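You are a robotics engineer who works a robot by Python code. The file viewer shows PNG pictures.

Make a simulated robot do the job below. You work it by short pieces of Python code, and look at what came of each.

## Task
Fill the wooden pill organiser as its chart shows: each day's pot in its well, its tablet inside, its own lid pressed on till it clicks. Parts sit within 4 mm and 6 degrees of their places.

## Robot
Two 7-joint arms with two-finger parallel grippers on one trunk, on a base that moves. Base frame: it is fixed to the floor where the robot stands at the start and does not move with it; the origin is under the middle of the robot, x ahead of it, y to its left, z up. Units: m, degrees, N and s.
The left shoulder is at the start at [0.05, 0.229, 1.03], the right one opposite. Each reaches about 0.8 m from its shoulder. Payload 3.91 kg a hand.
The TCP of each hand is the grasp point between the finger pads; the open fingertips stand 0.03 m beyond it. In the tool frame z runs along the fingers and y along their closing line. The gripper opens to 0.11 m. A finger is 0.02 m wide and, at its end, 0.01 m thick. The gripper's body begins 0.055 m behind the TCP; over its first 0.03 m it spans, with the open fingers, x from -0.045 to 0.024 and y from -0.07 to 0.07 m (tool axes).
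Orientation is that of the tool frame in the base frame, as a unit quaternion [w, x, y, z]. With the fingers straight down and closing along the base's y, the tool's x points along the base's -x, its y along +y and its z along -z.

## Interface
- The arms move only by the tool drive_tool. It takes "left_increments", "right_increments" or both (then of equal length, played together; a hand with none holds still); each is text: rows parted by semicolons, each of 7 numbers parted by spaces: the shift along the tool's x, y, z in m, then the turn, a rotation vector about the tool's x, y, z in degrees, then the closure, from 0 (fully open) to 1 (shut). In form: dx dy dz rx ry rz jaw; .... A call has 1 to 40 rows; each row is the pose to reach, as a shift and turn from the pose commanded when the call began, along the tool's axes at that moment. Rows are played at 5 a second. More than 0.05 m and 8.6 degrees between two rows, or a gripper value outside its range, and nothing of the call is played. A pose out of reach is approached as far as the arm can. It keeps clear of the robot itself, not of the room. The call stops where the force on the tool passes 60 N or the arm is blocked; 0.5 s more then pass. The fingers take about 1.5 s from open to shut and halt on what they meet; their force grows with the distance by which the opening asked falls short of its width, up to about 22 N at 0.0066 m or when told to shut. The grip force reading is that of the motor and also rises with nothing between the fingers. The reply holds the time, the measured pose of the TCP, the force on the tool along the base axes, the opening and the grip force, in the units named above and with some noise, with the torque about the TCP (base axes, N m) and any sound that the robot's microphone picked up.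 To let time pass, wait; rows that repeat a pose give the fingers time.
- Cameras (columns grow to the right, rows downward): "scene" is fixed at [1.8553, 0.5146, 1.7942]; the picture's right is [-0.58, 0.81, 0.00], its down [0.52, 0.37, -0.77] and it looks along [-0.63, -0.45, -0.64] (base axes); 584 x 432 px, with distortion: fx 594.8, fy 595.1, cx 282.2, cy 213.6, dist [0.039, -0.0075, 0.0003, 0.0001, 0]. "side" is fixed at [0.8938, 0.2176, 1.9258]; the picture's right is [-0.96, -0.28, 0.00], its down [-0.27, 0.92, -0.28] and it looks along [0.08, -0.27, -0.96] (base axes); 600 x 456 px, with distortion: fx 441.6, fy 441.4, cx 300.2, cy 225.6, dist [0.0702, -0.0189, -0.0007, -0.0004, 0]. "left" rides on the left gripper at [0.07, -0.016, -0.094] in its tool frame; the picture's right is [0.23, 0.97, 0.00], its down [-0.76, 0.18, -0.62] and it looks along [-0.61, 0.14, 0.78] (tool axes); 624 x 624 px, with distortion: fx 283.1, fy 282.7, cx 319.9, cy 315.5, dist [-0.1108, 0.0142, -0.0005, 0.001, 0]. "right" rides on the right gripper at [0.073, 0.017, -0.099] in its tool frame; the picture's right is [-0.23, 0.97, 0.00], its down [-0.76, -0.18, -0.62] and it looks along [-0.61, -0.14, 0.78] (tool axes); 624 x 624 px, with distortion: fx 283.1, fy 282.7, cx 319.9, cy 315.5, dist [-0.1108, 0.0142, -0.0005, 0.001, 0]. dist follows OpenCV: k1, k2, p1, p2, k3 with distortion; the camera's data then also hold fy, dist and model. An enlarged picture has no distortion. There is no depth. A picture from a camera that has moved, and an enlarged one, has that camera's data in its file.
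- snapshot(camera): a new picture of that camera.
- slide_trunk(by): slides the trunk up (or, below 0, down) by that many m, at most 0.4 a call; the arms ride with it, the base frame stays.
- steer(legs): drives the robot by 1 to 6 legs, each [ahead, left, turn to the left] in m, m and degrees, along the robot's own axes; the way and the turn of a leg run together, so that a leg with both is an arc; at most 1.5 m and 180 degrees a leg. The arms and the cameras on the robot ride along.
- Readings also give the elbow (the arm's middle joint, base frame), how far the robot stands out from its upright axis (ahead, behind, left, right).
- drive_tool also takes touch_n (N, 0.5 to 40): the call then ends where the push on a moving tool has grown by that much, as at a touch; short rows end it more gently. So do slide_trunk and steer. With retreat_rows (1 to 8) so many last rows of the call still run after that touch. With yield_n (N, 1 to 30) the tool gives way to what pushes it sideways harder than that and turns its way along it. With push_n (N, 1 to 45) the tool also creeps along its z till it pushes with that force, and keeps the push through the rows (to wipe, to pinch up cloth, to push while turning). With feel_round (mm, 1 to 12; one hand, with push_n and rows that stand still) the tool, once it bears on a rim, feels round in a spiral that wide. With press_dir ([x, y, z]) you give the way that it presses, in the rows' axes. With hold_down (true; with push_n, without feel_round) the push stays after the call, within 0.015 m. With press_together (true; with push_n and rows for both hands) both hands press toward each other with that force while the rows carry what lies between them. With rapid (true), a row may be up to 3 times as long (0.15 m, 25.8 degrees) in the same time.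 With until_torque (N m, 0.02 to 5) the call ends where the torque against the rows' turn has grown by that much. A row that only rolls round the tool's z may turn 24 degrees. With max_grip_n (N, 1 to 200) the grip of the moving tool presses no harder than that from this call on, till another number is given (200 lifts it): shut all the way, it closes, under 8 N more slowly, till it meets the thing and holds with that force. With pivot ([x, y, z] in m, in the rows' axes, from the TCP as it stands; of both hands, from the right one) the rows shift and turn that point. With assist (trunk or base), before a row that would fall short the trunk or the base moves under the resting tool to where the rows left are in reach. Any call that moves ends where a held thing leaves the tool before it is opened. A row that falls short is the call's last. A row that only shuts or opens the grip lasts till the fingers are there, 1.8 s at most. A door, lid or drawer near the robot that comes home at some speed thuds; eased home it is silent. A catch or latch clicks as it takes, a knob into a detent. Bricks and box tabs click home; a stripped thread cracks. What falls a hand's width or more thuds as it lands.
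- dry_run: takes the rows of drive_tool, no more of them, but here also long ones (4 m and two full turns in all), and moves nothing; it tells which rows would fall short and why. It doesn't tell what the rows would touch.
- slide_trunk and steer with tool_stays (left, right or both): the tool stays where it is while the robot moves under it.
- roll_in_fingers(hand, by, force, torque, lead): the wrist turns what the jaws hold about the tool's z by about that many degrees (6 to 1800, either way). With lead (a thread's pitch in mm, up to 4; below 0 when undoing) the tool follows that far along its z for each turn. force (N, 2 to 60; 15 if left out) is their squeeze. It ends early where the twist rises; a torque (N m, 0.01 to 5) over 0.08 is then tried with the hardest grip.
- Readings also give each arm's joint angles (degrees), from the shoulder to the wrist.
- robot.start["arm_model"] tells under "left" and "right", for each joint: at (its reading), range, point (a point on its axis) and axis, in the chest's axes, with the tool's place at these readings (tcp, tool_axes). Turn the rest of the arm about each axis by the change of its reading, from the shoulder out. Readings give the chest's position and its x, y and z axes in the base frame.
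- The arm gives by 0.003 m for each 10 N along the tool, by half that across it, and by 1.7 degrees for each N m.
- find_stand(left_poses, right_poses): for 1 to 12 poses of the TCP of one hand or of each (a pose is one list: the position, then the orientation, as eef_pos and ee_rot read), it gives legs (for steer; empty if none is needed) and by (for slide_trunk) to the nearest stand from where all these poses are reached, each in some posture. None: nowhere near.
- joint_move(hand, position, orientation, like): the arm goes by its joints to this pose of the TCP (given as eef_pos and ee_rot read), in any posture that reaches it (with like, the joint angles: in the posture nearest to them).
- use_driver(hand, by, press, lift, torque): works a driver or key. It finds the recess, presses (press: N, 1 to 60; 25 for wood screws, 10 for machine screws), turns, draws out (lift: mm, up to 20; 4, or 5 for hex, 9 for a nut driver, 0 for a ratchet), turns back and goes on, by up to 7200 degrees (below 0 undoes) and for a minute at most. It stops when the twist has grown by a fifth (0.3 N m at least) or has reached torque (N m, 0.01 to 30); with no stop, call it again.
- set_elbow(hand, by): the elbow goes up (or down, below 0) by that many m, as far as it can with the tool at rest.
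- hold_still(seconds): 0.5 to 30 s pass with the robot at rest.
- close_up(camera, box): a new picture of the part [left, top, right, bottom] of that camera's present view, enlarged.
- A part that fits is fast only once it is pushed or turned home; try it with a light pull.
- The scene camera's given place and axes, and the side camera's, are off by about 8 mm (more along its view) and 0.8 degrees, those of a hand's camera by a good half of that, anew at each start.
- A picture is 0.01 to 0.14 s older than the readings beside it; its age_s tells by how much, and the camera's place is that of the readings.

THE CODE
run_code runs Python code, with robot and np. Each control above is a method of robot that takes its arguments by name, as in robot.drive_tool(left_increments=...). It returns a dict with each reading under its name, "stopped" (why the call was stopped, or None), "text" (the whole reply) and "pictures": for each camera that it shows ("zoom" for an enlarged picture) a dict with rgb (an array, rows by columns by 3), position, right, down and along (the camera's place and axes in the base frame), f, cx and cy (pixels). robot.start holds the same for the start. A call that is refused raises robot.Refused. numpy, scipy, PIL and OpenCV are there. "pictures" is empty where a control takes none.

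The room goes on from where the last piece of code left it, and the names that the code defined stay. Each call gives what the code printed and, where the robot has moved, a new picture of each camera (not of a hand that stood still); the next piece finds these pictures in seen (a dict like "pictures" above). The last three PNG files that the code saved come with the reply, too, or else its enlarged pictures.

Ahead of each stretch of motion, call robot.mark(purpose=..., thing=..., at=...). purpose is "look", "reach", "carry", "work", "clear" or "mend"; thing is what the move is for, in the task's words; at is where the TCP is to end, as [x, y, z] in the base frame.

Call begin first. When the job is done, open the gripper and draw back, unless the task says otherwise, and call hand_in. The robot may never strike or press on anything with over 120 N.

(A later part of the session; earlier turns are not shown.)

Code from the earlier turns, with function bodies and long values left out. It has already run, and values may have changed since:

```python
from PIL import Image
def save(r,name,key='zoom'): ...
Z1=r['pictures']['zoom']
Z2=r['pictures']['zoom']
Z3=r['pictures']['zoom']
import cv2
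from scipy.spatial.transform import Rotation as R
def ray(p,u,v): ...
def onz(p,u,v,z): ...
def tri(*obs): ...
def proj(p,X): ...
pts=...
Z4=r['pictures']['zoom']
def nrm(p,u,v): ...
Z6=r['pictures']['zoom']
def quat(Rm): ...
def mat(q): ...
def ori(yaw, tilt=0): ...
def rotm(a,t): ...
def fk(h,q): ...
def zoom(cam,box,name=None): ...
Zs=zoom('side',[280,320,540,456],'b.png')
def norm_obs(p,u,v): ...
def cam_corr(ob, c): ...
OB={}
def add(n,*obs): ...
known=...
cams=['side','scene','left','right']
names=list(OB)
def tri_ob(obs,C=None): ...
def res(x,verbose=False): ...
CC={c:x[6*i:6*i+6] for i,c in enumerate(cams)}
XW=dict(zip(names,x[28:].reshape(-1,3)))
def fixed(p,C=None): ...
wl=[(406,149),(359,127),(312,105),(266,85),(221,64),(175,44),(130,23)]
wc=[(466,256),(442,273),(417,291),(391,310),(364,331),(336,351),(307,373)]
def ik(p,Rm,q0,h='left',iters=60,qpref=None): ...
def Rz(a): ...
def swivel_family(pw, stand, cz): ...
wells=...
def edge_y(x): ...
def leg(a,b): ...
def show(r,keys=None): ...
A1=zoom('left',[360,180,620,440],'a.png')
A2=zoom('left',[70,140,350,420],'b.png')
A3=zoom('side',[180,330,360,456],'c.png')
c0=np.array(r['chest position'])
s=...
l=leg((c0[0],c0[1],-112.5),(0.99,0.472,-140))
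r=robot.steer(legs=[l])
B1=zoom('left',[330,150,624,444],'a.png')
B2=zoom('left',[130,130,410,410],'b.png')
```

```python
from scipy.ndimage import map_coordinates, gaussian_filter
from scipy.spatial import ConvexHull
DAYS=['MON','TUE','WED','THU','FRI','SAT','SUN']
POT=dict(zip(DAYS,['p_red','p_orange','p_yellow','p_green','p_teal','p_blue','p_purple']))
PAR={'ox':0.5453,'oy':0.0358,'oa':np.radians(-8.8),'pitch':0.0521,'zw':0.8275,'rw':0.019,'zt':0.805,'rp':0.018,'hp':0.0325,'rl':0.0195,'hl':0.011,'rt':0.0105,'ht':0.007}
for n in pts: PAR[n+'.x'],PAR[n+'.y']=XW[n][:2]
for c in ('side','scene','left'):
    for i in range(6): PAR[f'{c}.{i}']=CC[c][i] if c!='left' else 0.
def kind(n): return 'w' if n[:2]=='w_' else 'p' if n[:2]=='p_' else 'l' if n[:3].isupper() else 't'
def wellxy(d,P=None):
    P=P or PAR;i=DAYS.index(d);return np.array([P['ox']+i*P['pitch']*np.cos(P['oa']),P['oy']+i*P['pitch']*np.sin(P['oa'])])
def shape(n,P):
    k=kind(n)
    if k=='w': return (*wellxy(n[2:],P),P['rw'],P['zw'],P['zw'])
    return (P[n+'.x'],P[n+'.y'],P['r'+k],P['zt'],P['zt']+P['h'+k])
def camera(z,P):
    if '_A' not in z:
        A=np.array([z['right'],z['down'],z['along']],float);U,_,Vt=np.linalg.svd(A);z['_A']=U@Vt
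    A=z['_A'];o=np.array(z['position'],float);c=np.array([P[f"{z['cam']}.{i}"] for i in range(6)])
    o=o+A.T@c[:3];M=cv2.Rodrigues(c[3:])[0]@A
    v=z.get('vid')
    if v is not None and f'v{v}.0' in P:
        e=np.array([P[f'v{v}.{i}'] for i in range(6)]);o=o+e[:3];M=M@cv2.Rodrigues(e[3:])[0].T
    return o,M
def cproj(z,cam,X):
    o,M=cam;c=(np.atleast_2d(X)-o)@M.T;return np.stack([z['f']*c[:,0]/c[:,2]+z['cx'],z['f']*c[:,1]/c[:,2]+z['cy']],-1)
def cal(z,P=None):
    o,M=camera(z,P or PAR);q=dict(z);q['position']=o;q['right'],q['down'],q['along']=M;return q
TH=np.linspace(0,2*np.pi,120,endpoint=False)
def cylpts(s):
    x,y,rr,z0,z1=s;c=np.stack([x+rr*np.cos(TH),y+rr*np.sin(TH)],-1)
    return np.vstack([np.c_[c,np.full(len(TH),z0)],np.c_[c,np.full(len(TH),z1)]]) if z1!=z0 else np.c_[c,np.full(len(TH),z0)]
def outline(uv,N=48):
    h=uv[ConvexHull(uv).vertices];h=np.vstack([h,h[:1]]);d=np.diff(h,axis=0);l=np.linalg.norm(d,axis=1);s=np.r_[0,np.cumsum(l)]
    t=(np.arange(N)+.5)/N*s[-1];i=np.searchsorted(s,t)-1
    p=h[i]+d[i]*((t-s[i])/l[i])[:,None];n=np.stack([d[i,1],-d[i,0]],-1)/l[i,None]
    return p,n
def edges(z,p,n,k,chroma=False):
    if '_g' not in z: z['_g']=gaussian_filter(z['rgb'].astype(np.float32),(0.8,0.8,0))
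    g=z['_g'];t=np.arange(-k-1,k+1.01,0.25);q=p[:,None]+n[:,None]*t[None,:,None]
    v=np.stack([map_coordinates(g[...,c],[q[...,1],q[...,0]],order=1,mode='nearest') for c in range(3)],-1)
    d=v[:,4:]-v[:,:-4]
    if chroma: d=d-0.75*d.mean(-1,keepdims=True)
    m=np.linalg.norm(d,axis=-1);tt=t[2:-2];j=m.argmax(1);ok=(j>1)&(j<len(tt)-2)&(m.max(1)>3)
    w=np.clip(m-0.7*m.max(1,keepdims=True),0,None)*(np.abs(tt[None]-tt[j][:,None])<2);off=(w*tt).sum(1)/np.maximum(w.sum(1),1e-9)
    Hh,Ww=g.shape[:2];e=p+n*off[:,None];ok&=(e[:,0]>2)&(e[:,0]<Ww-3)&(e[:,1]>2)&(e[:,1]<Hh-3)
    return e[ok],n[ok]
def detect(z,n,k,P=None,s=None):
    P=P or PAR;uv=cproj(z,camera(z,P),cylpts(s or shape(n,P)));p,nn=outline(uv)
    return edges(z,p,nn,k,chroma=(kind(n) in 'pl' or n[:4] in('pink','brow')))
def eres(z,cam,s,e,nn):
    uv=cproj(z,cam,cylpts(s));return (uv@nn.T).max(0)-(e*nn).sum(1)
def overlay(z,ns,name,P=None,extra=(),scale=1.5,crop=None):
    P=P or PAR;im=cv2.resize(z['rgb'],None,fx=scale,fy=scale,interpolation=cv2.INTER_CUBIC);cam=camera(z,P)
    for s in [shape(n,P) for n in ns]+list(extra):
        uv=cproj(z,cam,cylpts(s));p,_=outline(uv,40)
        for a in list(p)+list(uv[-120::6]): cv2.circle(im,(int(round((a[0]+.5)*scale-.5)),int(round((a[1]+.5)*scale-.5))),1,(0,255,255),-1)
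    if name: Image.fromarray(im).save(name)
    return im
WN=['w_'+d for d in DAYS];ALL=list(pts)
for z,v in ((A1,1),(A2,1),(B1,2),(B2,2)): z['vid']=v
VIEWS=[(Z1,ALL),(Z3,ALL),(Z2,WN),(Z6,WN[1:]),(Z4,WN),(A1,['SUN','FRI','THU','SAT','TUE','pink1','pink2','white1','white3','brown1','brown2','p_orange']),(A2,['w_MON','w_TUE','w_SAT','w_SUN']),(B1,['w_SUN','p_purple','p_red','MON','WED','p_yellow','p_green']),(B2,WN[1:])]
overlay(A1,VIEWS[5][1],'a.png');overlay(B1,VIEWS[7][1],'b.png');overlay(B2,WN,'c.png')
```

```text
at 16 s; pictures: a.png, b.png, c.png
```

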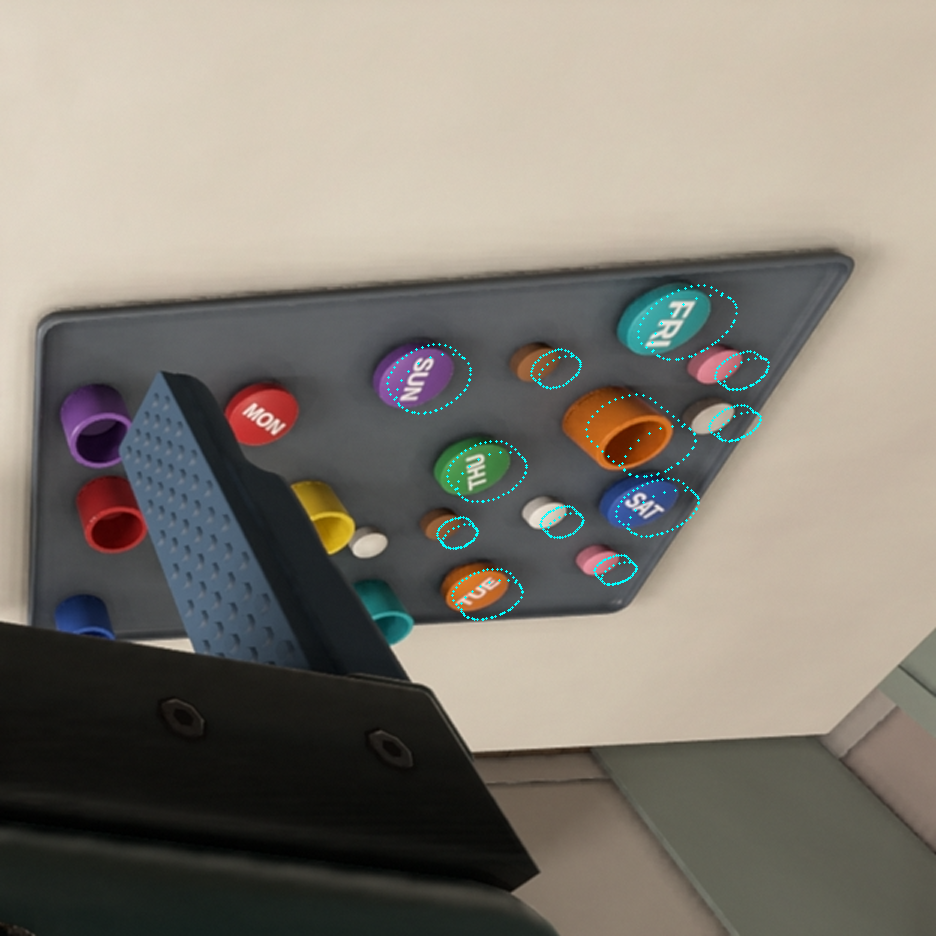

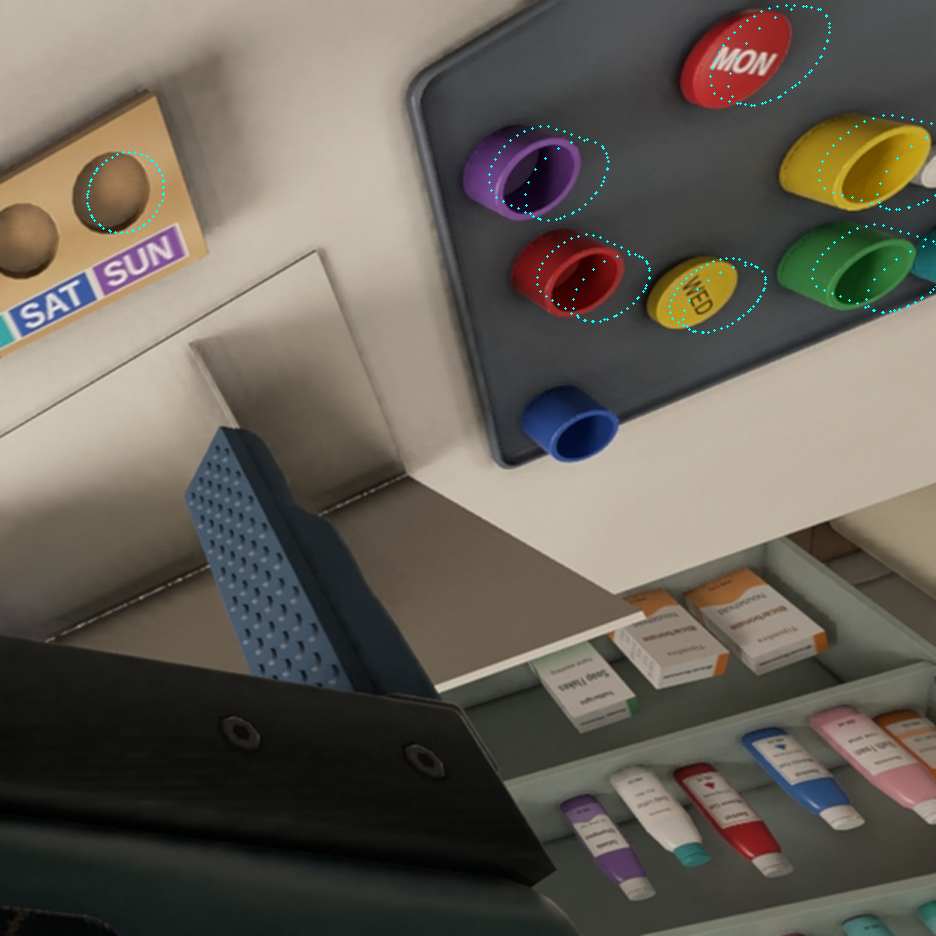

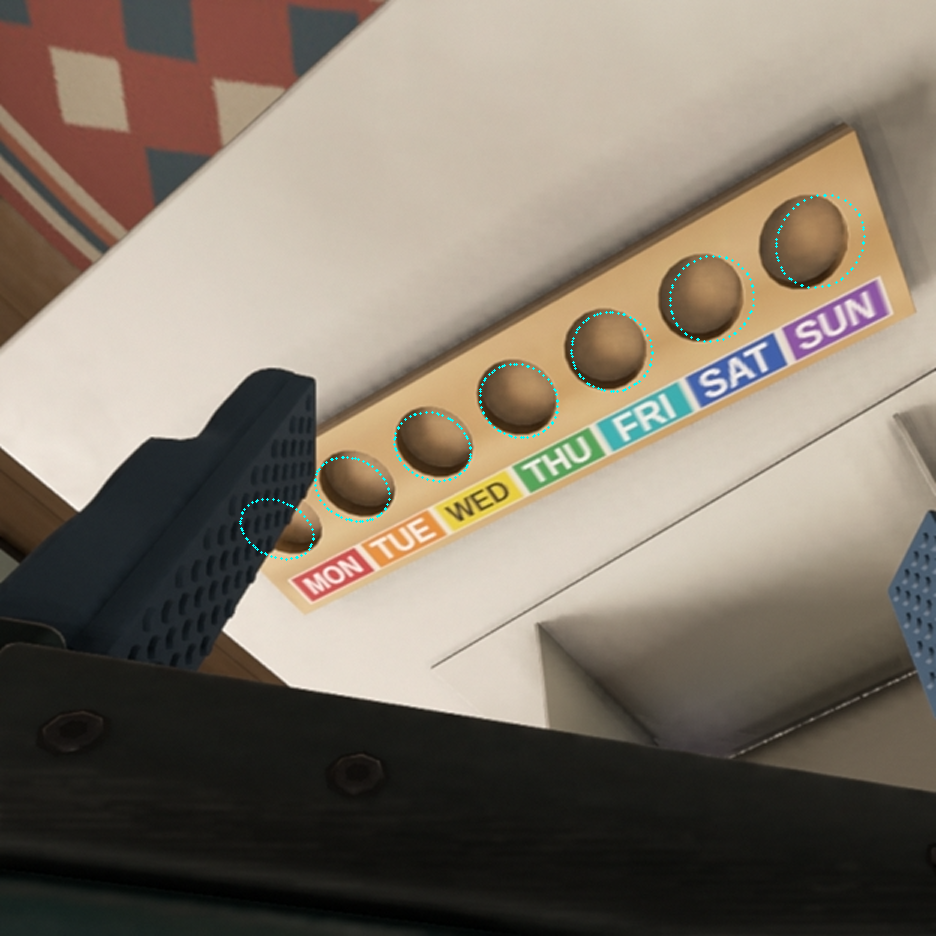

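```python
PO=[]
def addp(z,d):
    for n,uv in d.items(): PO.append((z,n,np.array(uv,float)))
addp(Z1,{n:a for n,(a,b) in pts.items()});addp(Z3,{n:b for n,(a,b) in pts.items()})
addp(Zs,dict(zip(WN,wl)));addp(Z4,dict(zip(WN,wc)))
addp(A1,{'SUN':(277,251),'FRI':(445,214),'THU':(316,313),'SAT':(428,336),'TUE':(318,393),'pink1':(400,375),'pink2':(479,244),'white1':(365,343),'white3':(475,279),'brown1':(294,351),'brown2':(358,242),'p_orange':(423,295),'MON':(176,277),'p_purple':(68,294),'p_red':(77,352),'white2':(247,362)})
addp(A2,{'w_MON':(107,272),'w_TUE':(170,270),'w_SAT':(424,267),'w_SUN':(487,266)})
addp(B1,{'w_SUN':(74,128),'p_purple':(361,119),'p_red':(390,187),'p_blue':(389,290),'MON':(495,39),'WED':(464,196),'p_yellow':(590,110),'p_green':(583,183)})
addp(B2,dict(zip(WN[1:],[(238,321),(289,294),(345,264),(404,232),(467,198),(535,160)])))
EO=[]   # edge observations
FP=[(n,OB[n]) for n in names if n not in pts]
for n,_ in FP:
    for i in range(3): PAR[f'{n}.{i}']=XW[n][i]
PAR['ztab']=0.8
for i in range(6): PAR[f'right.{i}']=0.
def newview(v):
    for i in range(6): PAR.setdefault(f'v{v}.{i}',0.)
newview(1);newview(2)
def resid(P,usePO=True,useFP=True):
    r=[]
    for c in cams:
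        s=1 if c in('side','scene') else .55
        r.append(np.array([P[f'{c}.{i}'] for i in range(6)])/(np.r_[.005,.005,.009,[np.radians(.5)]*3]*s) if s==1 else np.array([P[f'{c}.{i}'] for i in range(6)])/np.r_[.003,.003,.004,[np.radians(.3)]*3])
    r.append(np.array([P[k]/(0.0006 if k[-1] in '012' else np.radians(.1)) for k in P if k[0]=='v']))
    r.append([(P['zt']-P['ztab']-0.004)/.003,(P['rp']-.018)/.003,(P['rl']-.019)/.003,(P['rt']-.01)/.003,(P['rw']-.019)/.003])
    rob=lambda e: np.sign(e)*np.sqrt(2*(np.sqrt(1+e*e)-1))
    cache={}
    def cm(z):
        if id(z) not in cache: cache[id(z)]=camera(z,P)
        return cache[id(z)]
    if usePO:
        for z,n,uv in PO:
            s=shape(n,P);r.append(rob((cproj(z,cm(z),[s[0],s[1],s[4]])[0]-uv)/1.2))
    for z,n,e,nn in EO:
        r.append(rob(eres(z,cm(z),shape(n,P),e,nn)/0.5)*0.3)
    if useFP:
        C={c:np.array([P[f'{c}.{i}'] for i in range(6)]) for c in cams}
        Rc_={c:cv2.Rodrigues(C[c][3:])[0] for c in cams}
        for n,obs in FP:
            X=np.array([P[f'{n}.{i}'] for i in range(3)])
            for ob in obs:
                c=Rc_[ob['cam']]@(ob['A']@(X-ob['o'])-C[ob['cam']][:3]);r.append(rob((c[:2]/c[2]-ob['xy'])*ob['f']/1.5))
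            if n in known: r.append((X-known[n])/.002)
            if n[0]=='c' and n[1].isdigit(): r.append([(X[2]-0.004)/.004])
            if n[0]=='t': r.append([(X[2]-P['ztab'])/.001])
    return np.concatenate([np.ravel(a) for a in r])
def solve(keys,nfev=8,**kw):
    def f(x):
        P=dict(PAR);P.update(zip(keys,x));return resid(P,**kw)
    x=np.array([PAR[k] for k in keys])
    for it in range(nfev):
        r0=f(x);J=np.stack([(f(x+1e-5*np.eye(len(x))[i])-r0)/1e-5 for i in range(len(x))],1)
        Hs=J.T@J+np.eye(len(x))*1e2;dx=-np.linalg.solve(Hs,J.T@r0);best=min((1,1.5,.5,.2),key=lambda a:(f(x+a*dx)**2).sum());x=x+best*dx
        if np.abs(dx).max()<5e-5: break
    PAR.update(zip(keys,x));sd=dict(zip(keys,np.sqrt(np.diag(np.linalg.inv(Hs)))))
    print('cost',(f(x)**2).sum(),len(r0),it);return sd
def rep(sd=None,ks=('ztab','zt','zw','ox','oy','pitch','rw','rp','hp','rl','hl','rt','ht')):
    print({k:(round(PAR[k]*1000,2),round(sd[k]*1000,2) if sd and k in sd else None) for k in ks},'oa',np.degrees(PAR['oa']))
    for c in ('side','scene','left'): print(c,np.array([PAR[f'{c}.{i}'] for i in range(3)])*1000,np.degrees([PAR[f'{c}.{i}'] for i in range(3,6)]), (np.array([sd.get(f'{c}.{i}',0) for i in range(3)])*1000 if sd else ''))
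import time;t=time.time()
sd=solve(list(PAR));rep(sd);print(time.time()-t)
overlay(A1,VIEWS[5][1],'a.png');overlay(B1,VIEWS[7][1],'b.png');overlay(B2,WN,'c.png')
```

```text
cost 87.8209795871823 382 4
{'ztab': (np.float64(799.8), np.float64(1.6)), 'zt': (np.float64(803.8), np.float64(3.39)), 'zw': (np.float64(826.38), np.float64(1.75)), 'ox': (np.float64(546.23), np.float64(1.41)), 'oy': (np.float64(35.35), np.float64(0.87)), 'pitch': (np.float64(51.88), np.float64(0.21)), 'rw': (np.float64(19.0), np.float64(3.0)), 'rp': (np.float64(18.0), np.float64(3.0)), 'hp': (np.float64(33.68), np.float64(3.55)), 'rl': (np.float64(19.0), np.float64(3.0)), 'hl': (np.float64(13.4), np.float64(3.58)), 'rt': (np.float64(10.0), np.float64(3.0)), 'ht': (np.float64(8.38), np.float64(3.62))} oa -8.60659807229652
side [ 6.393   0.4516 -1.0117] [-0.6046 -0.3032 -0.0239] [3.0924 2.2324 2.4216]
scene [ 2.7453  3.6288 12.6759] [ 0.4388 -0.1898 -0.1511] [3.4277 3.4359 3.1531]
left [  2.514    5.2691 -13.5707] [-0.0173  0.0088 -0.1957] [1.3226 1.4101 1.6005]
4.727702617645264
at 16 s; pictures: a.png, b.png, c.png
```

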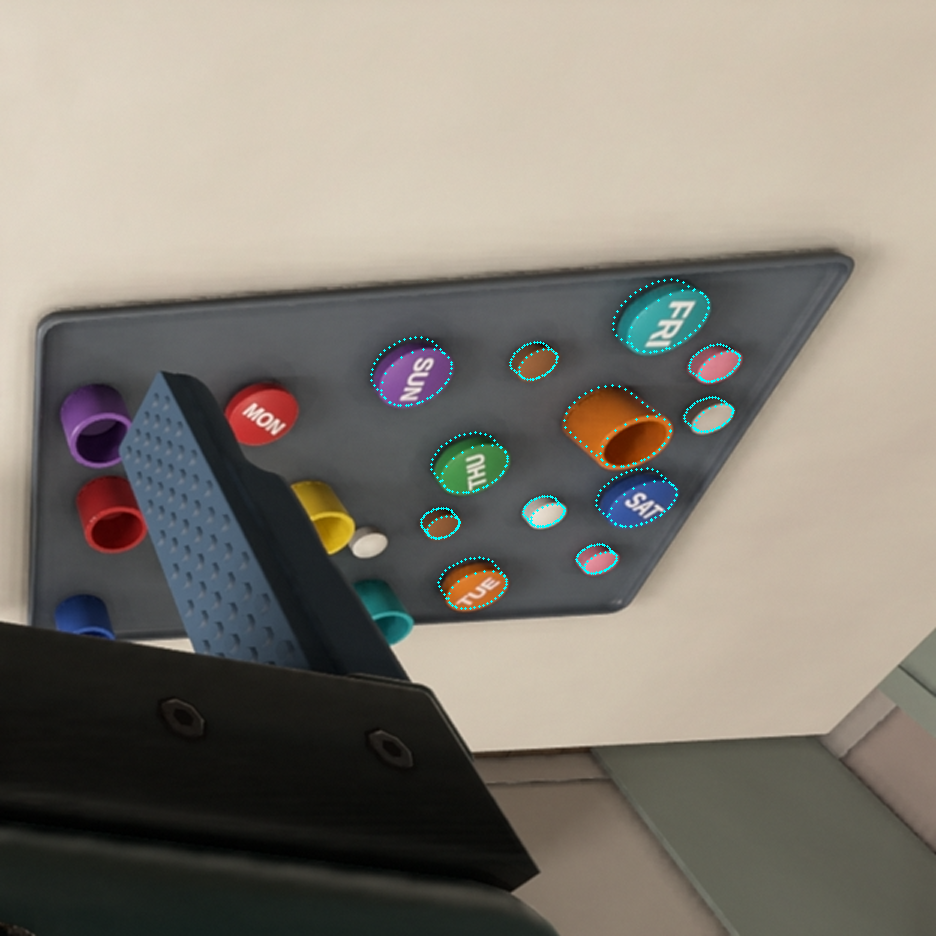

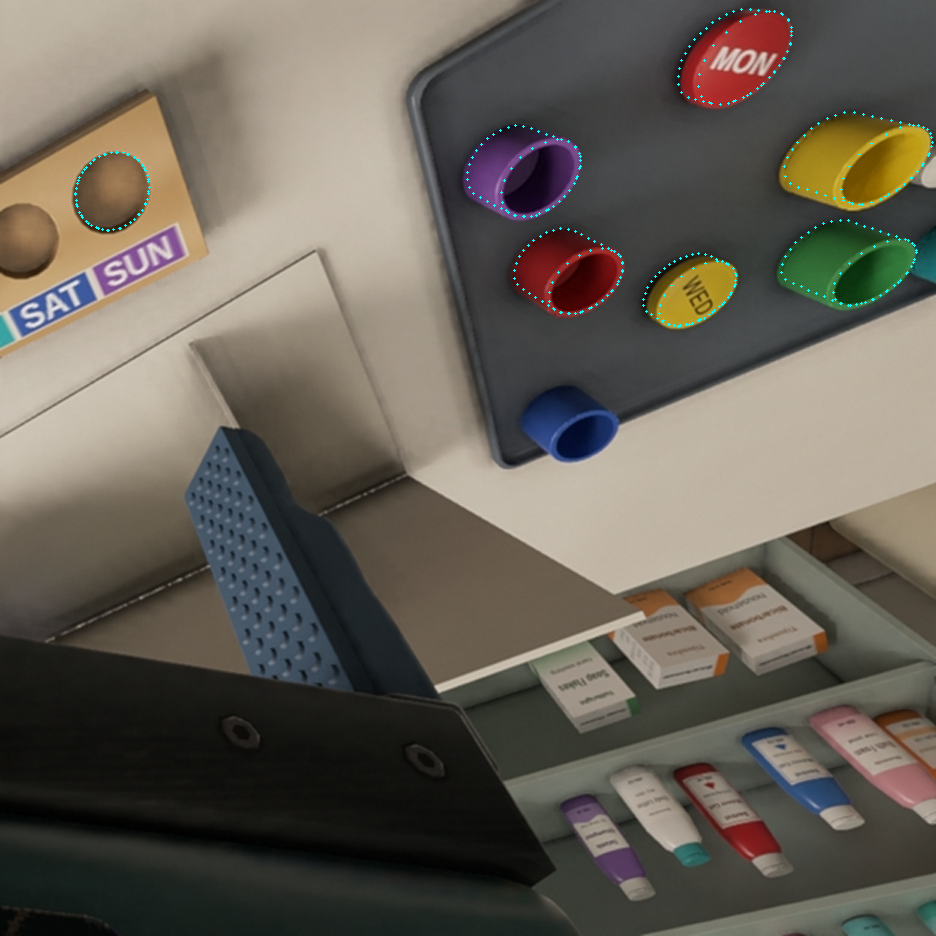

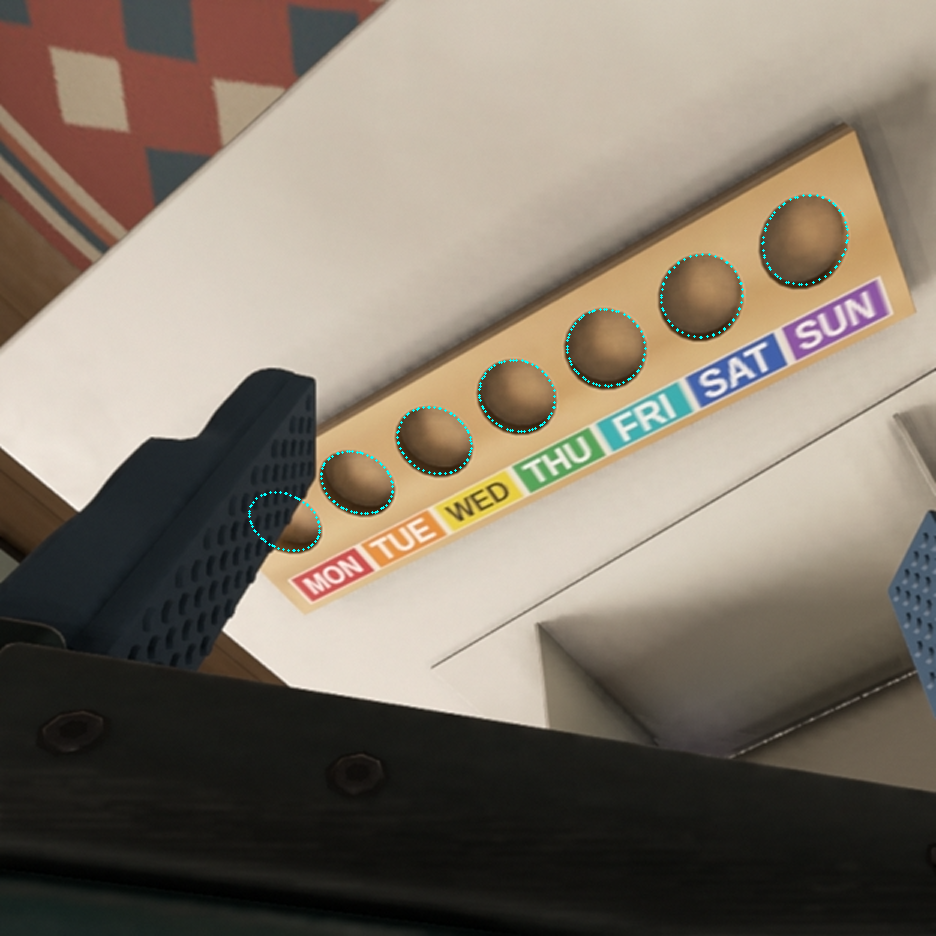

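```python
D1=zoom('scene',[105,285,202,357],'a.png')
D2=zoom('left',[520,130,624,234],'b.png')
F1=zoom('left',[160,200,264,304]);F2=zoom('left',[370,250,474,354])
pc=[]
Tp=np.array(r['left_eef_pos']);Tr=mat(r['left_ee_rot'])
ims=[]
for F,sg in ((F1,-1),(F2,1)):
    im=F['rgb'].copy();cam=camera(F,PAR)
    for xx in(-.01,.01):
        for yy,zz in ((.055,.03),(.065,.03),(.055,.0)):
            u=cproj(F,cam,Tp+Tr@[xx,sg*yy,zz])[0];cv2.circle(im,(int(u[0]),int(u[1])),3,(255,0,0),-1)
    ims.append(im)
Image.fromarray(np.hstack(ims)).save('c.png')
```

```text
at 16 s; pictures: a.png, b.png, c.png
```

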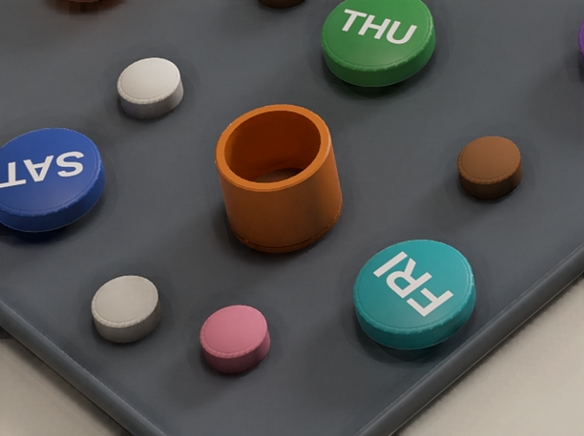

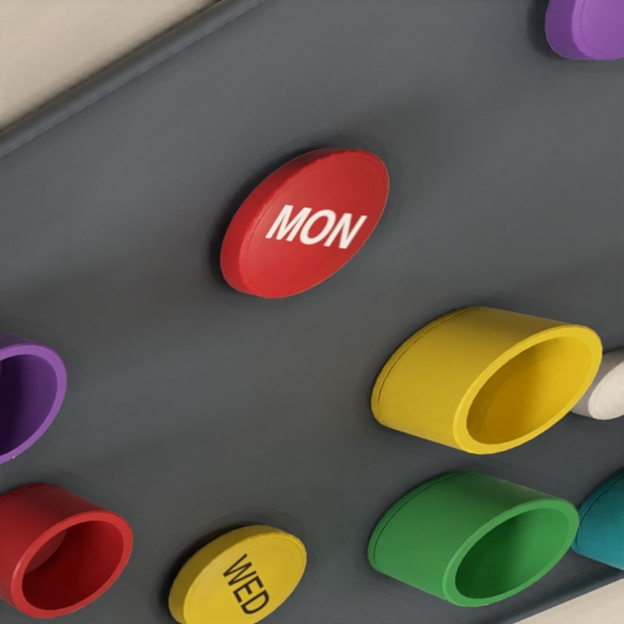

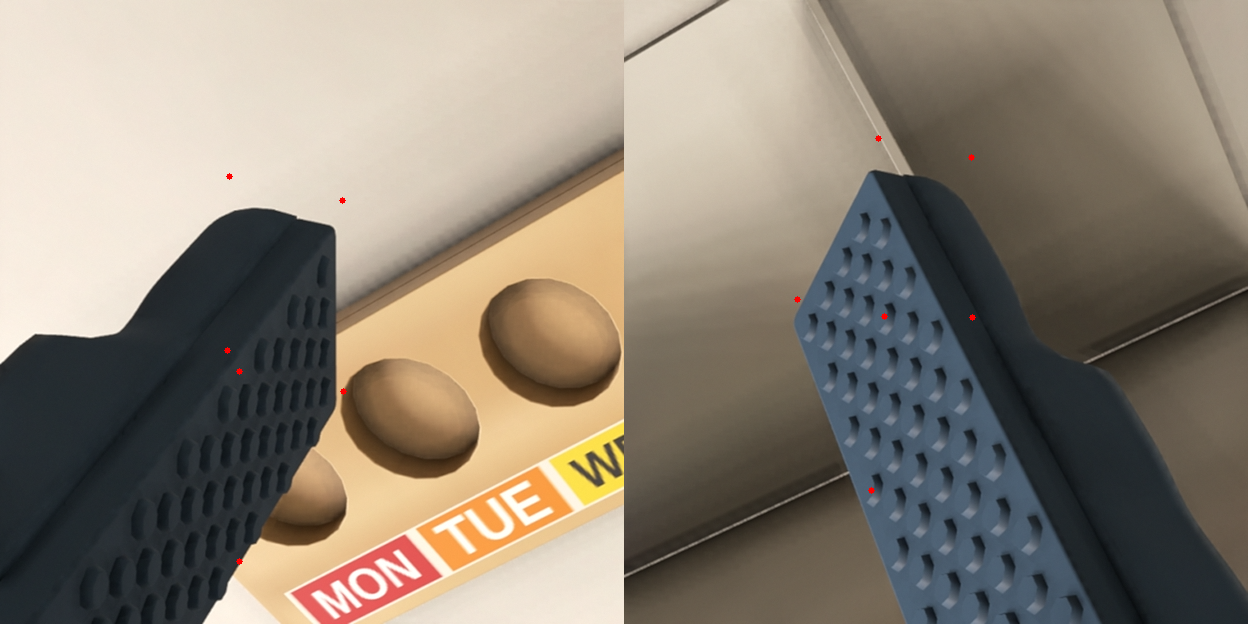

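```python
PAR['hg']=0.005
def shape(n,P):
    k=kind(n)
    if k=='w': return (*wellxy(n[2:],P),P['rw'],P['zw'],P['zw'])
    return (P[n+'.x'],P[n+'.y'],P['r'+k],P['zt']+(P['hg'] if k=='l' else 0),P['zt']+P['h'+k])
FO=[(F1,Tp+Tr@[0,-.0551,.03],np.array([335,319.])),(F2,Tp+Tr@[0,.0551,.03],np.array([209,246.]))]
FO=[(z,X,uv+(cproj(z,camera(z,PAR),X)[0]-cproj(z,camera(z,PAR),[X+Tr[:,0]*.01,X-Tr[:,0]*.01]).mean(0))) for z,X,uv in FO]
_resid0=resid
def resid(P,**kw):
    return np.concatenate([_resid0(P,**kw)]+[(cproj(z,camera(z,P),X)[0]-uv)/5 for z,X,uv in FO]+[[(P['hg']-.005)/.003]])
VIEWS.append((D1,['FRI','p_orange','white1','white3','pink2','brown2']))
D2['vid']=2;VIEWS.append((D2,['MON','p_yellow','p_green']))
sd=solve(list(PAR),3)
def redetect(k=4):
    EO.clear()
    for z,ns in VIEWS:
        for n in ns:
            e,nn=detect(z,n,k)
            if len(e)>8: EO.append((z,n,e,nn))
redetect(5);sd=solve(list(PAR),3,usePO=False);redetect(3);sd=solve(list(PAR),3,usePO=False)
def rep(sd=None,ks=('ztab','zt','zw','ox','oy','pitch','rw','rp','hp','rl','hl','hg','rt','ht')):
    print({k:(round(float(PAR[k])*1000,2),round(float(sd[k])*1000,2) if sd and k in sd else None) for k in ks},'oa',np.degrees(PAR['oa']))
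    for c in ('side','scene','left'): print(c,np.array([PAR[f'{c}.{i}'] for i in range(3)])*1000,np.degrees([PAR[f'{c}.{i}'] for i in range(3,6)]), (np.array([sd.get(f'{c}.{i}',0) for i in range(3)])*1000 if sd else ''))
rep(sd)
overlay(D1,VIEWS[-2][1],'a.png');overlay(Z1,ALL,'b.png')

# ---------- motion helpers
from scipy.interpolate import PchipInterpolator
def lean(az,tilt):
    # fingers lean towards azimuth az by tilt; hand camera on that (outer) side
    return ori(az+180,-tilt)
ST={'p':None,'R':None,'jaw':0.}
ST['p']=np.array(r['chest position'])*0+np.array(r['left_eef_pos']);ST['R']=mat(r['left_ee_rot']);ST['az']=-139.9-180;ST['tilt']=0.
def jawfor(w): return float(np.clip(1-w/0.11,0,1))
def path(wps,v=0.2,w=38.,vend=None,start=None):
    # wps: list of (pos, az, tilt, jaw[, speed]); smooth curve through them, sampled at 5 Hz
    s0=start or (ST['p'],ST['az'],ST['tilt'],ST['jaw'])
    Q=np.array([np.r_[a[0],a[1],a[2],a[3]] for a in [s0]+list(wps)],float)
    vs=[a[4] if len(a)>4 else v for a in wps]
    d=np.diff(Q,axis=0);T=np.maximum.reduce([np.linalg.norm(d[:,:3],axis=1)/vs,np.hypot(d[:,3],d[:,4])/w,np.full(len(d),0.05)])
    t=np.r_[0,np.cumsum(T)]
    f=PchipInterpolator(t,Q) if len(Q)>2 else (lambda u: Q[0]+np.outer(u/t[-1],d[0]))
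    n=max(1,int(np.ceil(t[-1]/0.2)))
    while True:
        u=np.linspace(0,1,n+1)
        if n>3:
            vel=np.ones(n);vel[0]=.5;vel[-1]=.45;u=np.r_[0,np.cumsum(vel)]/vel.sum()
        Y=f(u*t[-1]);dd=np.diff(Y,axis=0)
        if np.linalg.norm(dd[:,:3],axis=1).max()<0.049 and np.hypot(dd[:,3],dd[:,4]).max()<8.45: break
        n+=1
    return Y[1:]
def rows(Y,p0=None,R0_=None):
    p0=ST['p'] if p0 is None else p0;R0_=ST['R'] if R0_ is None else R0_;out=[];prev=np.zeros(3)
    for y in Y:
        d=R0_.T@(y[:3]-p0);rv=R.from_matrix(R0_.T@lean(y[3],y[4])).as_rotvec();a=np.linalg.norm(rv)
        if a>1e-6:
            alt=rv*(1-2*np.pi/a)
            if np.linalg.norm(alt-prev)<np.linalg.norm(rv-prev): rv=alt
        prev=rv;out.append(' '.join(f'{x:.5f}' for x in d)+' '+' '.join(f'{x:.3f}' for x in np.degrees(rv))+f' {np.clip(y[5],0,1):.4f}')
    return '; '.join(out)
def dry(Y): return robot.dry_run(left_increments=rows(Y))['text']
GZ=0.020
def tcp_for(G,az,tilt,gz=None): return np.array(G,float)-lean(az,tilt)[:,2]*(GZ if gz is None else gz)
TILT=22
G=np.r_[PAR['p_red.x'],PAR['p_red.y'],PAR['zt']+PAR['hp']]
pre=tcp_for(G+[0,0,0.05],-98,TILT)
Y=path([(np.array([0.95,-0.02,1.08]),-215,8,.2),(pre+[0,0.03,0.05],-115,TILT,jawfor(.06)),(pre,-98,TILT,jawfor(.06))]);print(len(Y),pre)
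print(dry(Y))
```

```text
cost 92.2225211334173 387 2
cost 670.9738450196858 4604 2
cost 337.9708924591882 4718 2
{'ztab': (798.41, 1.29), 'zt': (804.44, 1.13), 'zw': (824.27, 1.05), 'ox': (545.49, 0.88), 'oy': (35.06, 0.61), 'pitch': (52.07, 0.11), 'rw': (20.13, 0.06), 'rp': (19.39, 0.06), 'hp': (32.29, 0.2), 'rl': (19.69, 0.09), 'hl': (13.05, 0.23), 'hg': (4.52, 0.25), 'rt': (10.8, 0.07), 'ht': (8.01, 0.23)} oa -8.225394951654101
side [ 7.0662  1.3647 -0.2926] [-0.5117 -0.1943  0.4   ] [1.8954 1.6118 1.5757]
scene [ 4.9555  8.8578 15.6965] [ 0.3567 -0.1427  0.1101] [2.027  2.1308 2.4934]
left [  2.5749   3.1632 -15.016 ] [-0.037  -0.1925  0.0716] [0.4308 0.4336 0.7768]
30 [ 1.0405 -0.1928  0.9053]
every row is in reach
at 16 s; pictures: scene, side, a.png, b.png
```

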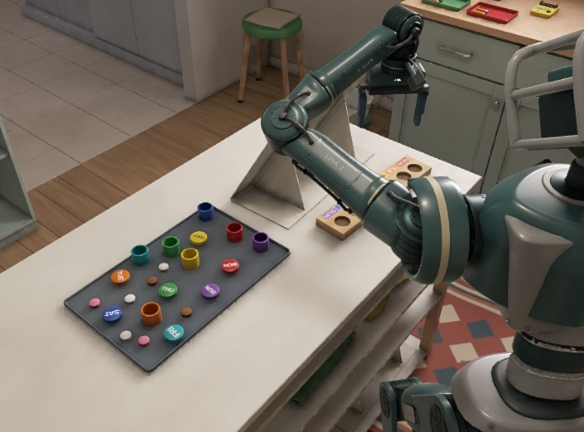

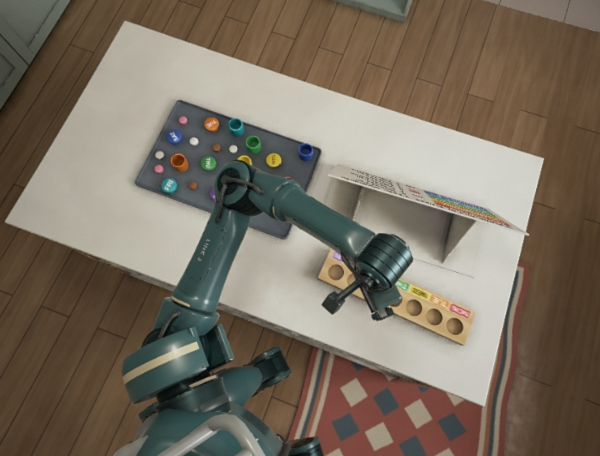

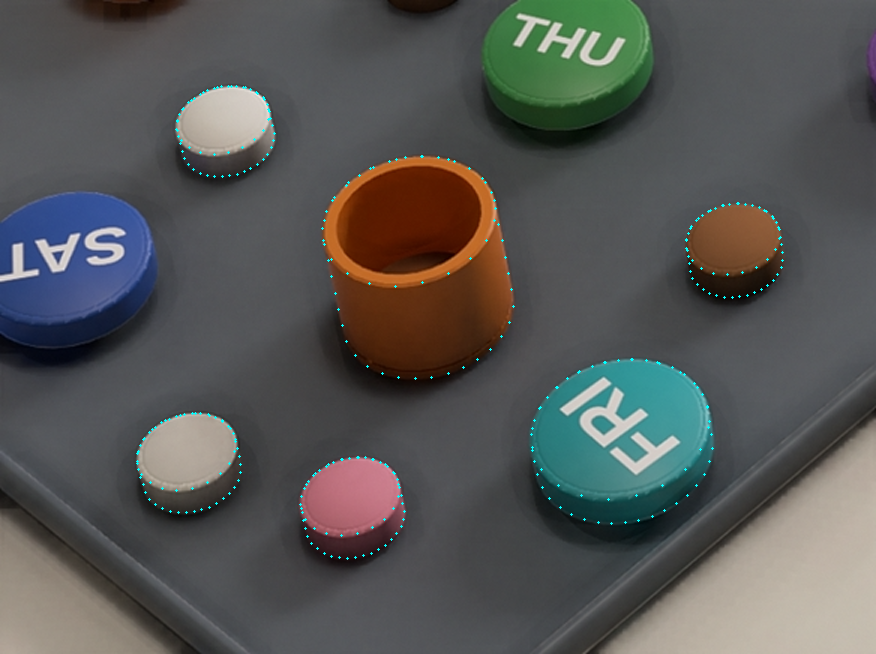

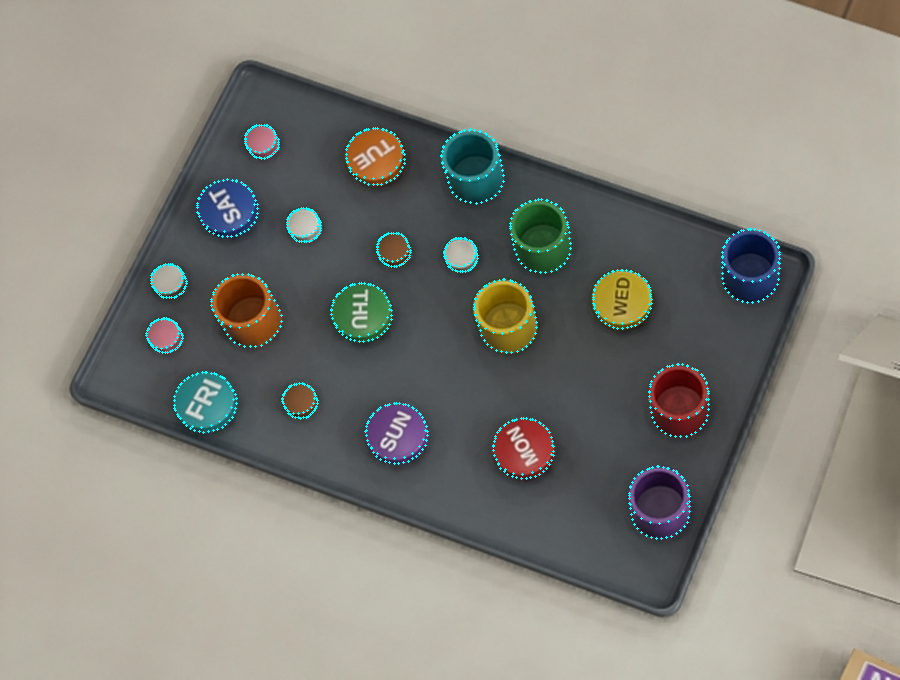

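```python
a_=np.linspace(0,1,30)
CH=np.array([(1-s)*((1-t)*np.array([0.504,-0.297,0.80])+t*np.array([0.926,-0.312,0.80]))+s*((1-t)*np.array([0.51,-0.145,1.065])+t*np.array([0.931,-0.159,1.065])) for s in a_ for t in a_])
for gx in (0.582,0.86):
    CH=np.vstack([CH,[(1-s)*np.array([gx,-0.125,0.8])+s*np.array([gx,-0.19,1.0]) for s in a_]])
HB=[((x,y,z),0.0) for x in(-.045,.024) for y in np.linspace(-.075,.075,5) for z in(-.055,-.085)]+[((x,y,z),0.0) for x in(-.035,.035) for y in(-.1,.1) for z in(-.085,-.12)]+[((0.08,-0.018,-0.108),0.03),((0,0,-.14),.05),((0,0,-.19),.065),((0,.03,.025),.015),((0,-.03,.025),.015)]
HBp=np.array([h[0] for h in HB]);HBr=np.array([h[1] for h in HB])
from scipy.spatial import cKDTree
CHT=cKDTree(CH)
def clear(Y): return min((CHT.query(y[:3]+HBp@lean(y[3],y[4]).T)[0]-HBr).min() for y in Y)
LOG=[]
def brief(r):
    e=np.array(r['left_eef_pos'])-ST['p'];er=np.degrees(R.from_matrix(mat(r['left_ee_rot'])@ST['R'].T).as_rotvec())
    extra=[l for l in r['text'].split('\n') if not l.startswith(('left_','right_','time_s','trunk travel','robot x','stands out','chest '))]
    print(f"t={r['time_s']} stop={r['stopped']} pos={r['left_eef_pos']} err_mm={np.round(e*1000,1)} err_deg={np.round(er,2)} F={r['left_contact_force']} T={r['left_wrist_torque']} w={r['left_grip_width']} gf={r['left_gripper_force']}\n   q={r['left_joint angles']} elbow={r['left_elbow']} chest={r['chest position']}",*extra)
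def go(Y,quiet=False,**kw):
    global r
    assert len(Y)<=40,len(Y)
    c=clear(Y); assert c>0.02,('chart clearance',c)
    r=robot.drive_tool(left_increments=rows(Y),**kw)
    y=Y[-1];ST.update(p=y[:3].copy(),R=lean(y[3],y[4]),az=y[3],tilt=y[4],jaw=y[5])
    LOG.append((y.copy(),{k:v for k,v in r.items() if k!='pictures'}))
    if not quiet: brief(r)
    return r
print(clear(Y))
robot.mark(purpose='reach',thing="Monday's pot",at=list(map(float,tcp_for(G+[0,0,-0.002],-98,TILT))))
r=go(Y)
E1=zoom('left',[160,60,480,380],'a.png');E1['vid']=3;newview(3)
overlay(E1,ALL,'a.png')
```

```text
0.017145120459132187
Traceback (most recent call last):
  File "code22", line 27, in <module>
    r=go(Y)
  File "code22", line 19, in go
    c=clear(Y); assert c>0.02,('chart clearance',c)
                       ^^^^^^
AssertionError: ('chart clearance', np.float64(0.017145120459132187))
at 16 s; pictures: none, as the robot has not moved
```

```python
HB=[((x,y,z),0.0) for x in(-.045,.024) for y in np.linspace(-.072,.072,5) for z in(-.055,-.085)]+[((x,y,z),0.0) for x in(-.035,.035) for y in(-.075,.075) for z in(-.085,-.12)]+[((0.08,-0.018,-0.108),0.03),((0,0,-.14),.05),((0,0,-.19),.065),((0,.03,.025),.015),((0,-.03,.025),.015)]
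HBp=np.array([h[0] for h in HB]);HBr=np.array([h[1] for h in HB])
AZ=-112
pre=tcp_for(G+[0,0,0.045],AZ,TILT)
Y=path([(np.array([0.96,-0.01,1.08]),-220,8,.2),(pre+[0.005,0.035,0.05],-130,TILT,jawfor(.06)),(pre,AZ,TILT,jawfor(.06))]);print(len(Y),clear(Y),dry(Y))
robot.mark(purpose='reach',thing="Monday's pot",at=list(map(float,tcp_for(G+[0,0,-0.002],AZ,TILT))))
r=go(Y)
E1=zoom('left',[160,60,480,380],'a.png');E1['vid']=3;newview(3)
_=overlay(E1,ALL,'a.png')
```

```text
28 0.05245336529727607 every row is in reach
t=21.9 stop=None pos=[1.0449, -0.196, 0.9016] err_mm=[ 2.6 -2.7  1.3] err_deg=[ 0.17  0.06 -0.19] F=[0.0, 0.5, -0.6] T=[-0.02, -0.02, 0.06] w=0.0608 gf=0.0
   q=[110.6, 98.8, -113.6, 106.5, -107.4, 70.3, 39.0] elbow=[1.3138, 0.0485, 1.0938] chest=[0.9897, 0.4722, 1.1079] left joints allow a turn about the tool's z of: [210.0, -130.0]
at 22 s; pictures: scene, left, side, a.png
```

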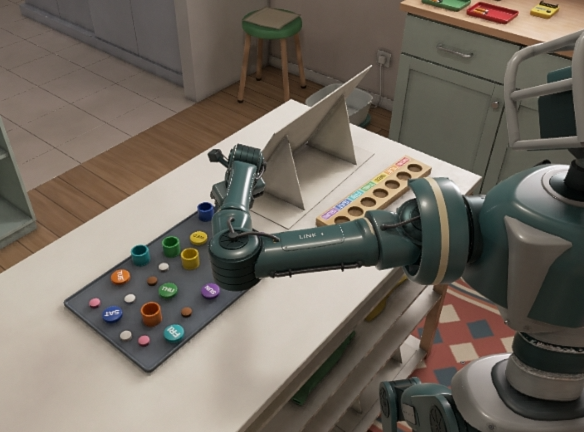

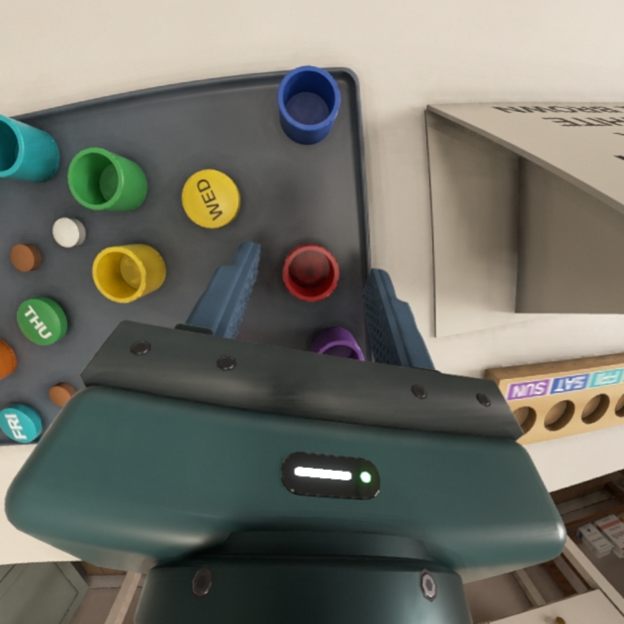

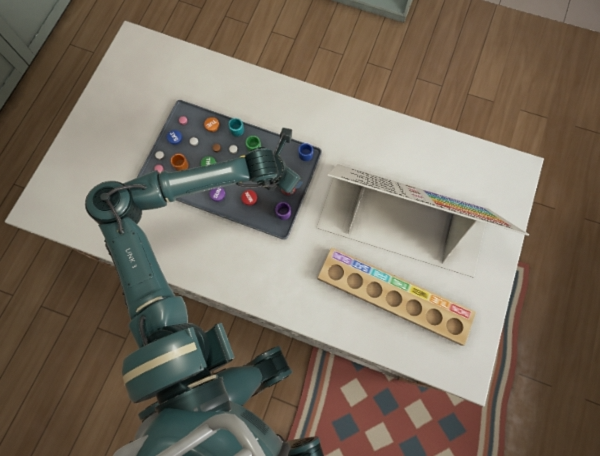

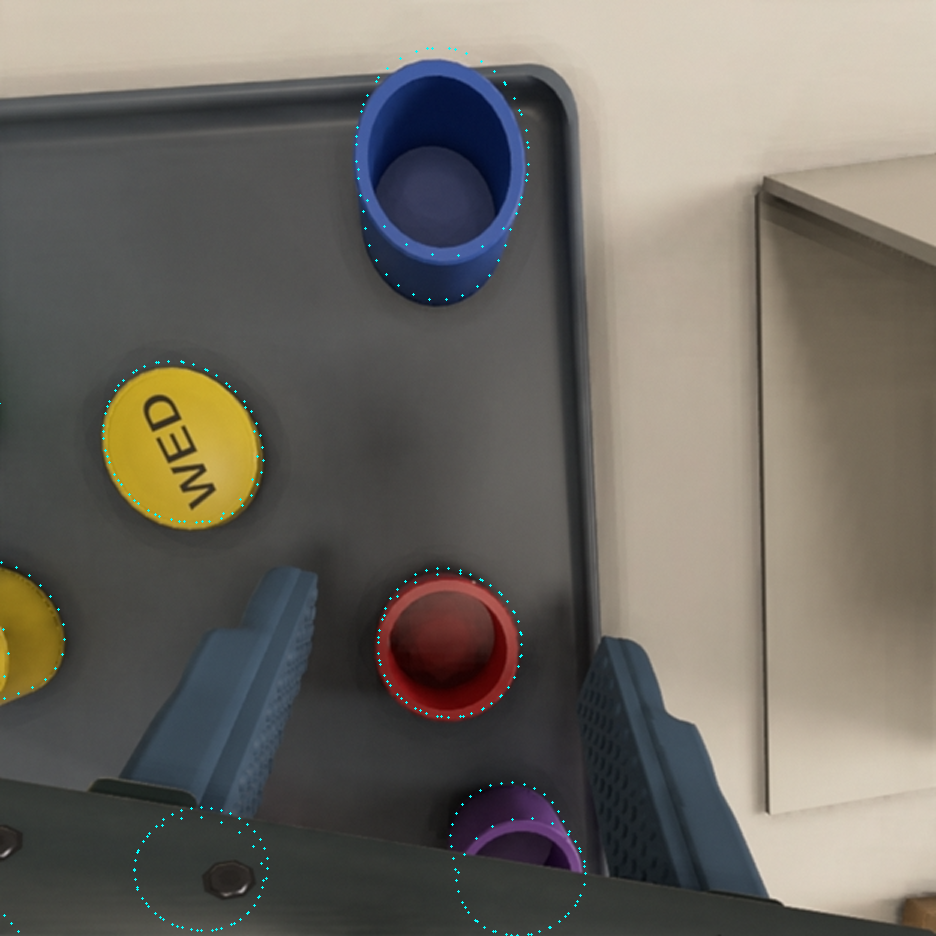

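```python
E2=zoom('left',[0,100,260,360]);E2['vid']=3
E3=zoom('left',[484,320,624,460]);E3['vid']=3
VIEWS+= [(E1,['p_red','p_blue','WED']),(E2,['p_green','p_yellow','white2','brown1','THU','WED']),(E3,['w_SAT','w_FRI'])]
print(E1['position'],seen['left']['position'])
def redetect(k=4,only=None):
    if only is None: EO.clear()
    else: EO[:]=[o for o in EO if not any(o[0] is z for z in only)]
    for z,ns in VIEWS:
        if only is not None and not any(z is q for q in only): continue
        for n in ns:
            e,nn=detect(z,n,k)
            if len(e)>8: EO.append((z,n,e,nn))
redetect(10,[E1,E2,E3]);sd=solve(list(PAR),3,usePO=False);redetect(4);sd=solve(list(PAR),3,usePO=False);rep(sd)
print([ (v,np.round([PAR[f'v{v}.{i}']*1000 for i in range(6)],2)) for v in (1,2,3)])
overlay(E1,ALL,'a.png');overlay(E2,ALL,'b.png');_=overlay(E3,WN,'c.png')
print(PAR['p_red.x'],PAR['p_red.y'])
```

```text
[ 1.048  -0.2291  1.0144] [ 1.048  -0.2291  1.0144]
cost 421.28406343206603 5246 2
cost 473.26794291048446 5166 2
{'ztab': (798.5, 1.28), 'zt': (804.77, 0.9), 'zw': (824.12, 0.87), 'ox': (545.42, 0.71), 'oy': (35.09, 0.54), 'pitch': (52.14, 0.08), 'rw': (20.2, 0.05), 'rp': (19.37, 0.05), 'hp': (32.29, 0.18), 'rl': (19.71, 0.07), 'hl': (13.05, 0.21), 'hg': (4.6, 0.22), 'rt': (10.8, 0.06), 'ht': (8.11, 0.2)} oa -8.133156178722597
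side [ 6.0585  1.2273 -0.8779] [-0.4765 -0.2085  0.5036] [1.7375 1.5282 1.3523]
scene [ 5.906  10.2525 16.0786] [ 0.3217 -0.1176  0.1536] [1.6902 1.92   1.9664]
left [  2.6567   3.3729 -15.7238] [-0.0847 -0.2252  0.1325] [0.3504 0.4049 0.7023]
[(1, array([0.13, 0.78, 0.07, 1.82, 0.36, 0.15])), (2, array([-0.27,  0.25,  0.61, -0.26,  1.23,  0.96])), (3, array([ 0.09,  0.08,  0.68, -0.49,  0.66, -0.19]))]
1.0401487837988386 -0.199145523296768
at 22 s; pictures: a.png, b.png, c.png
```

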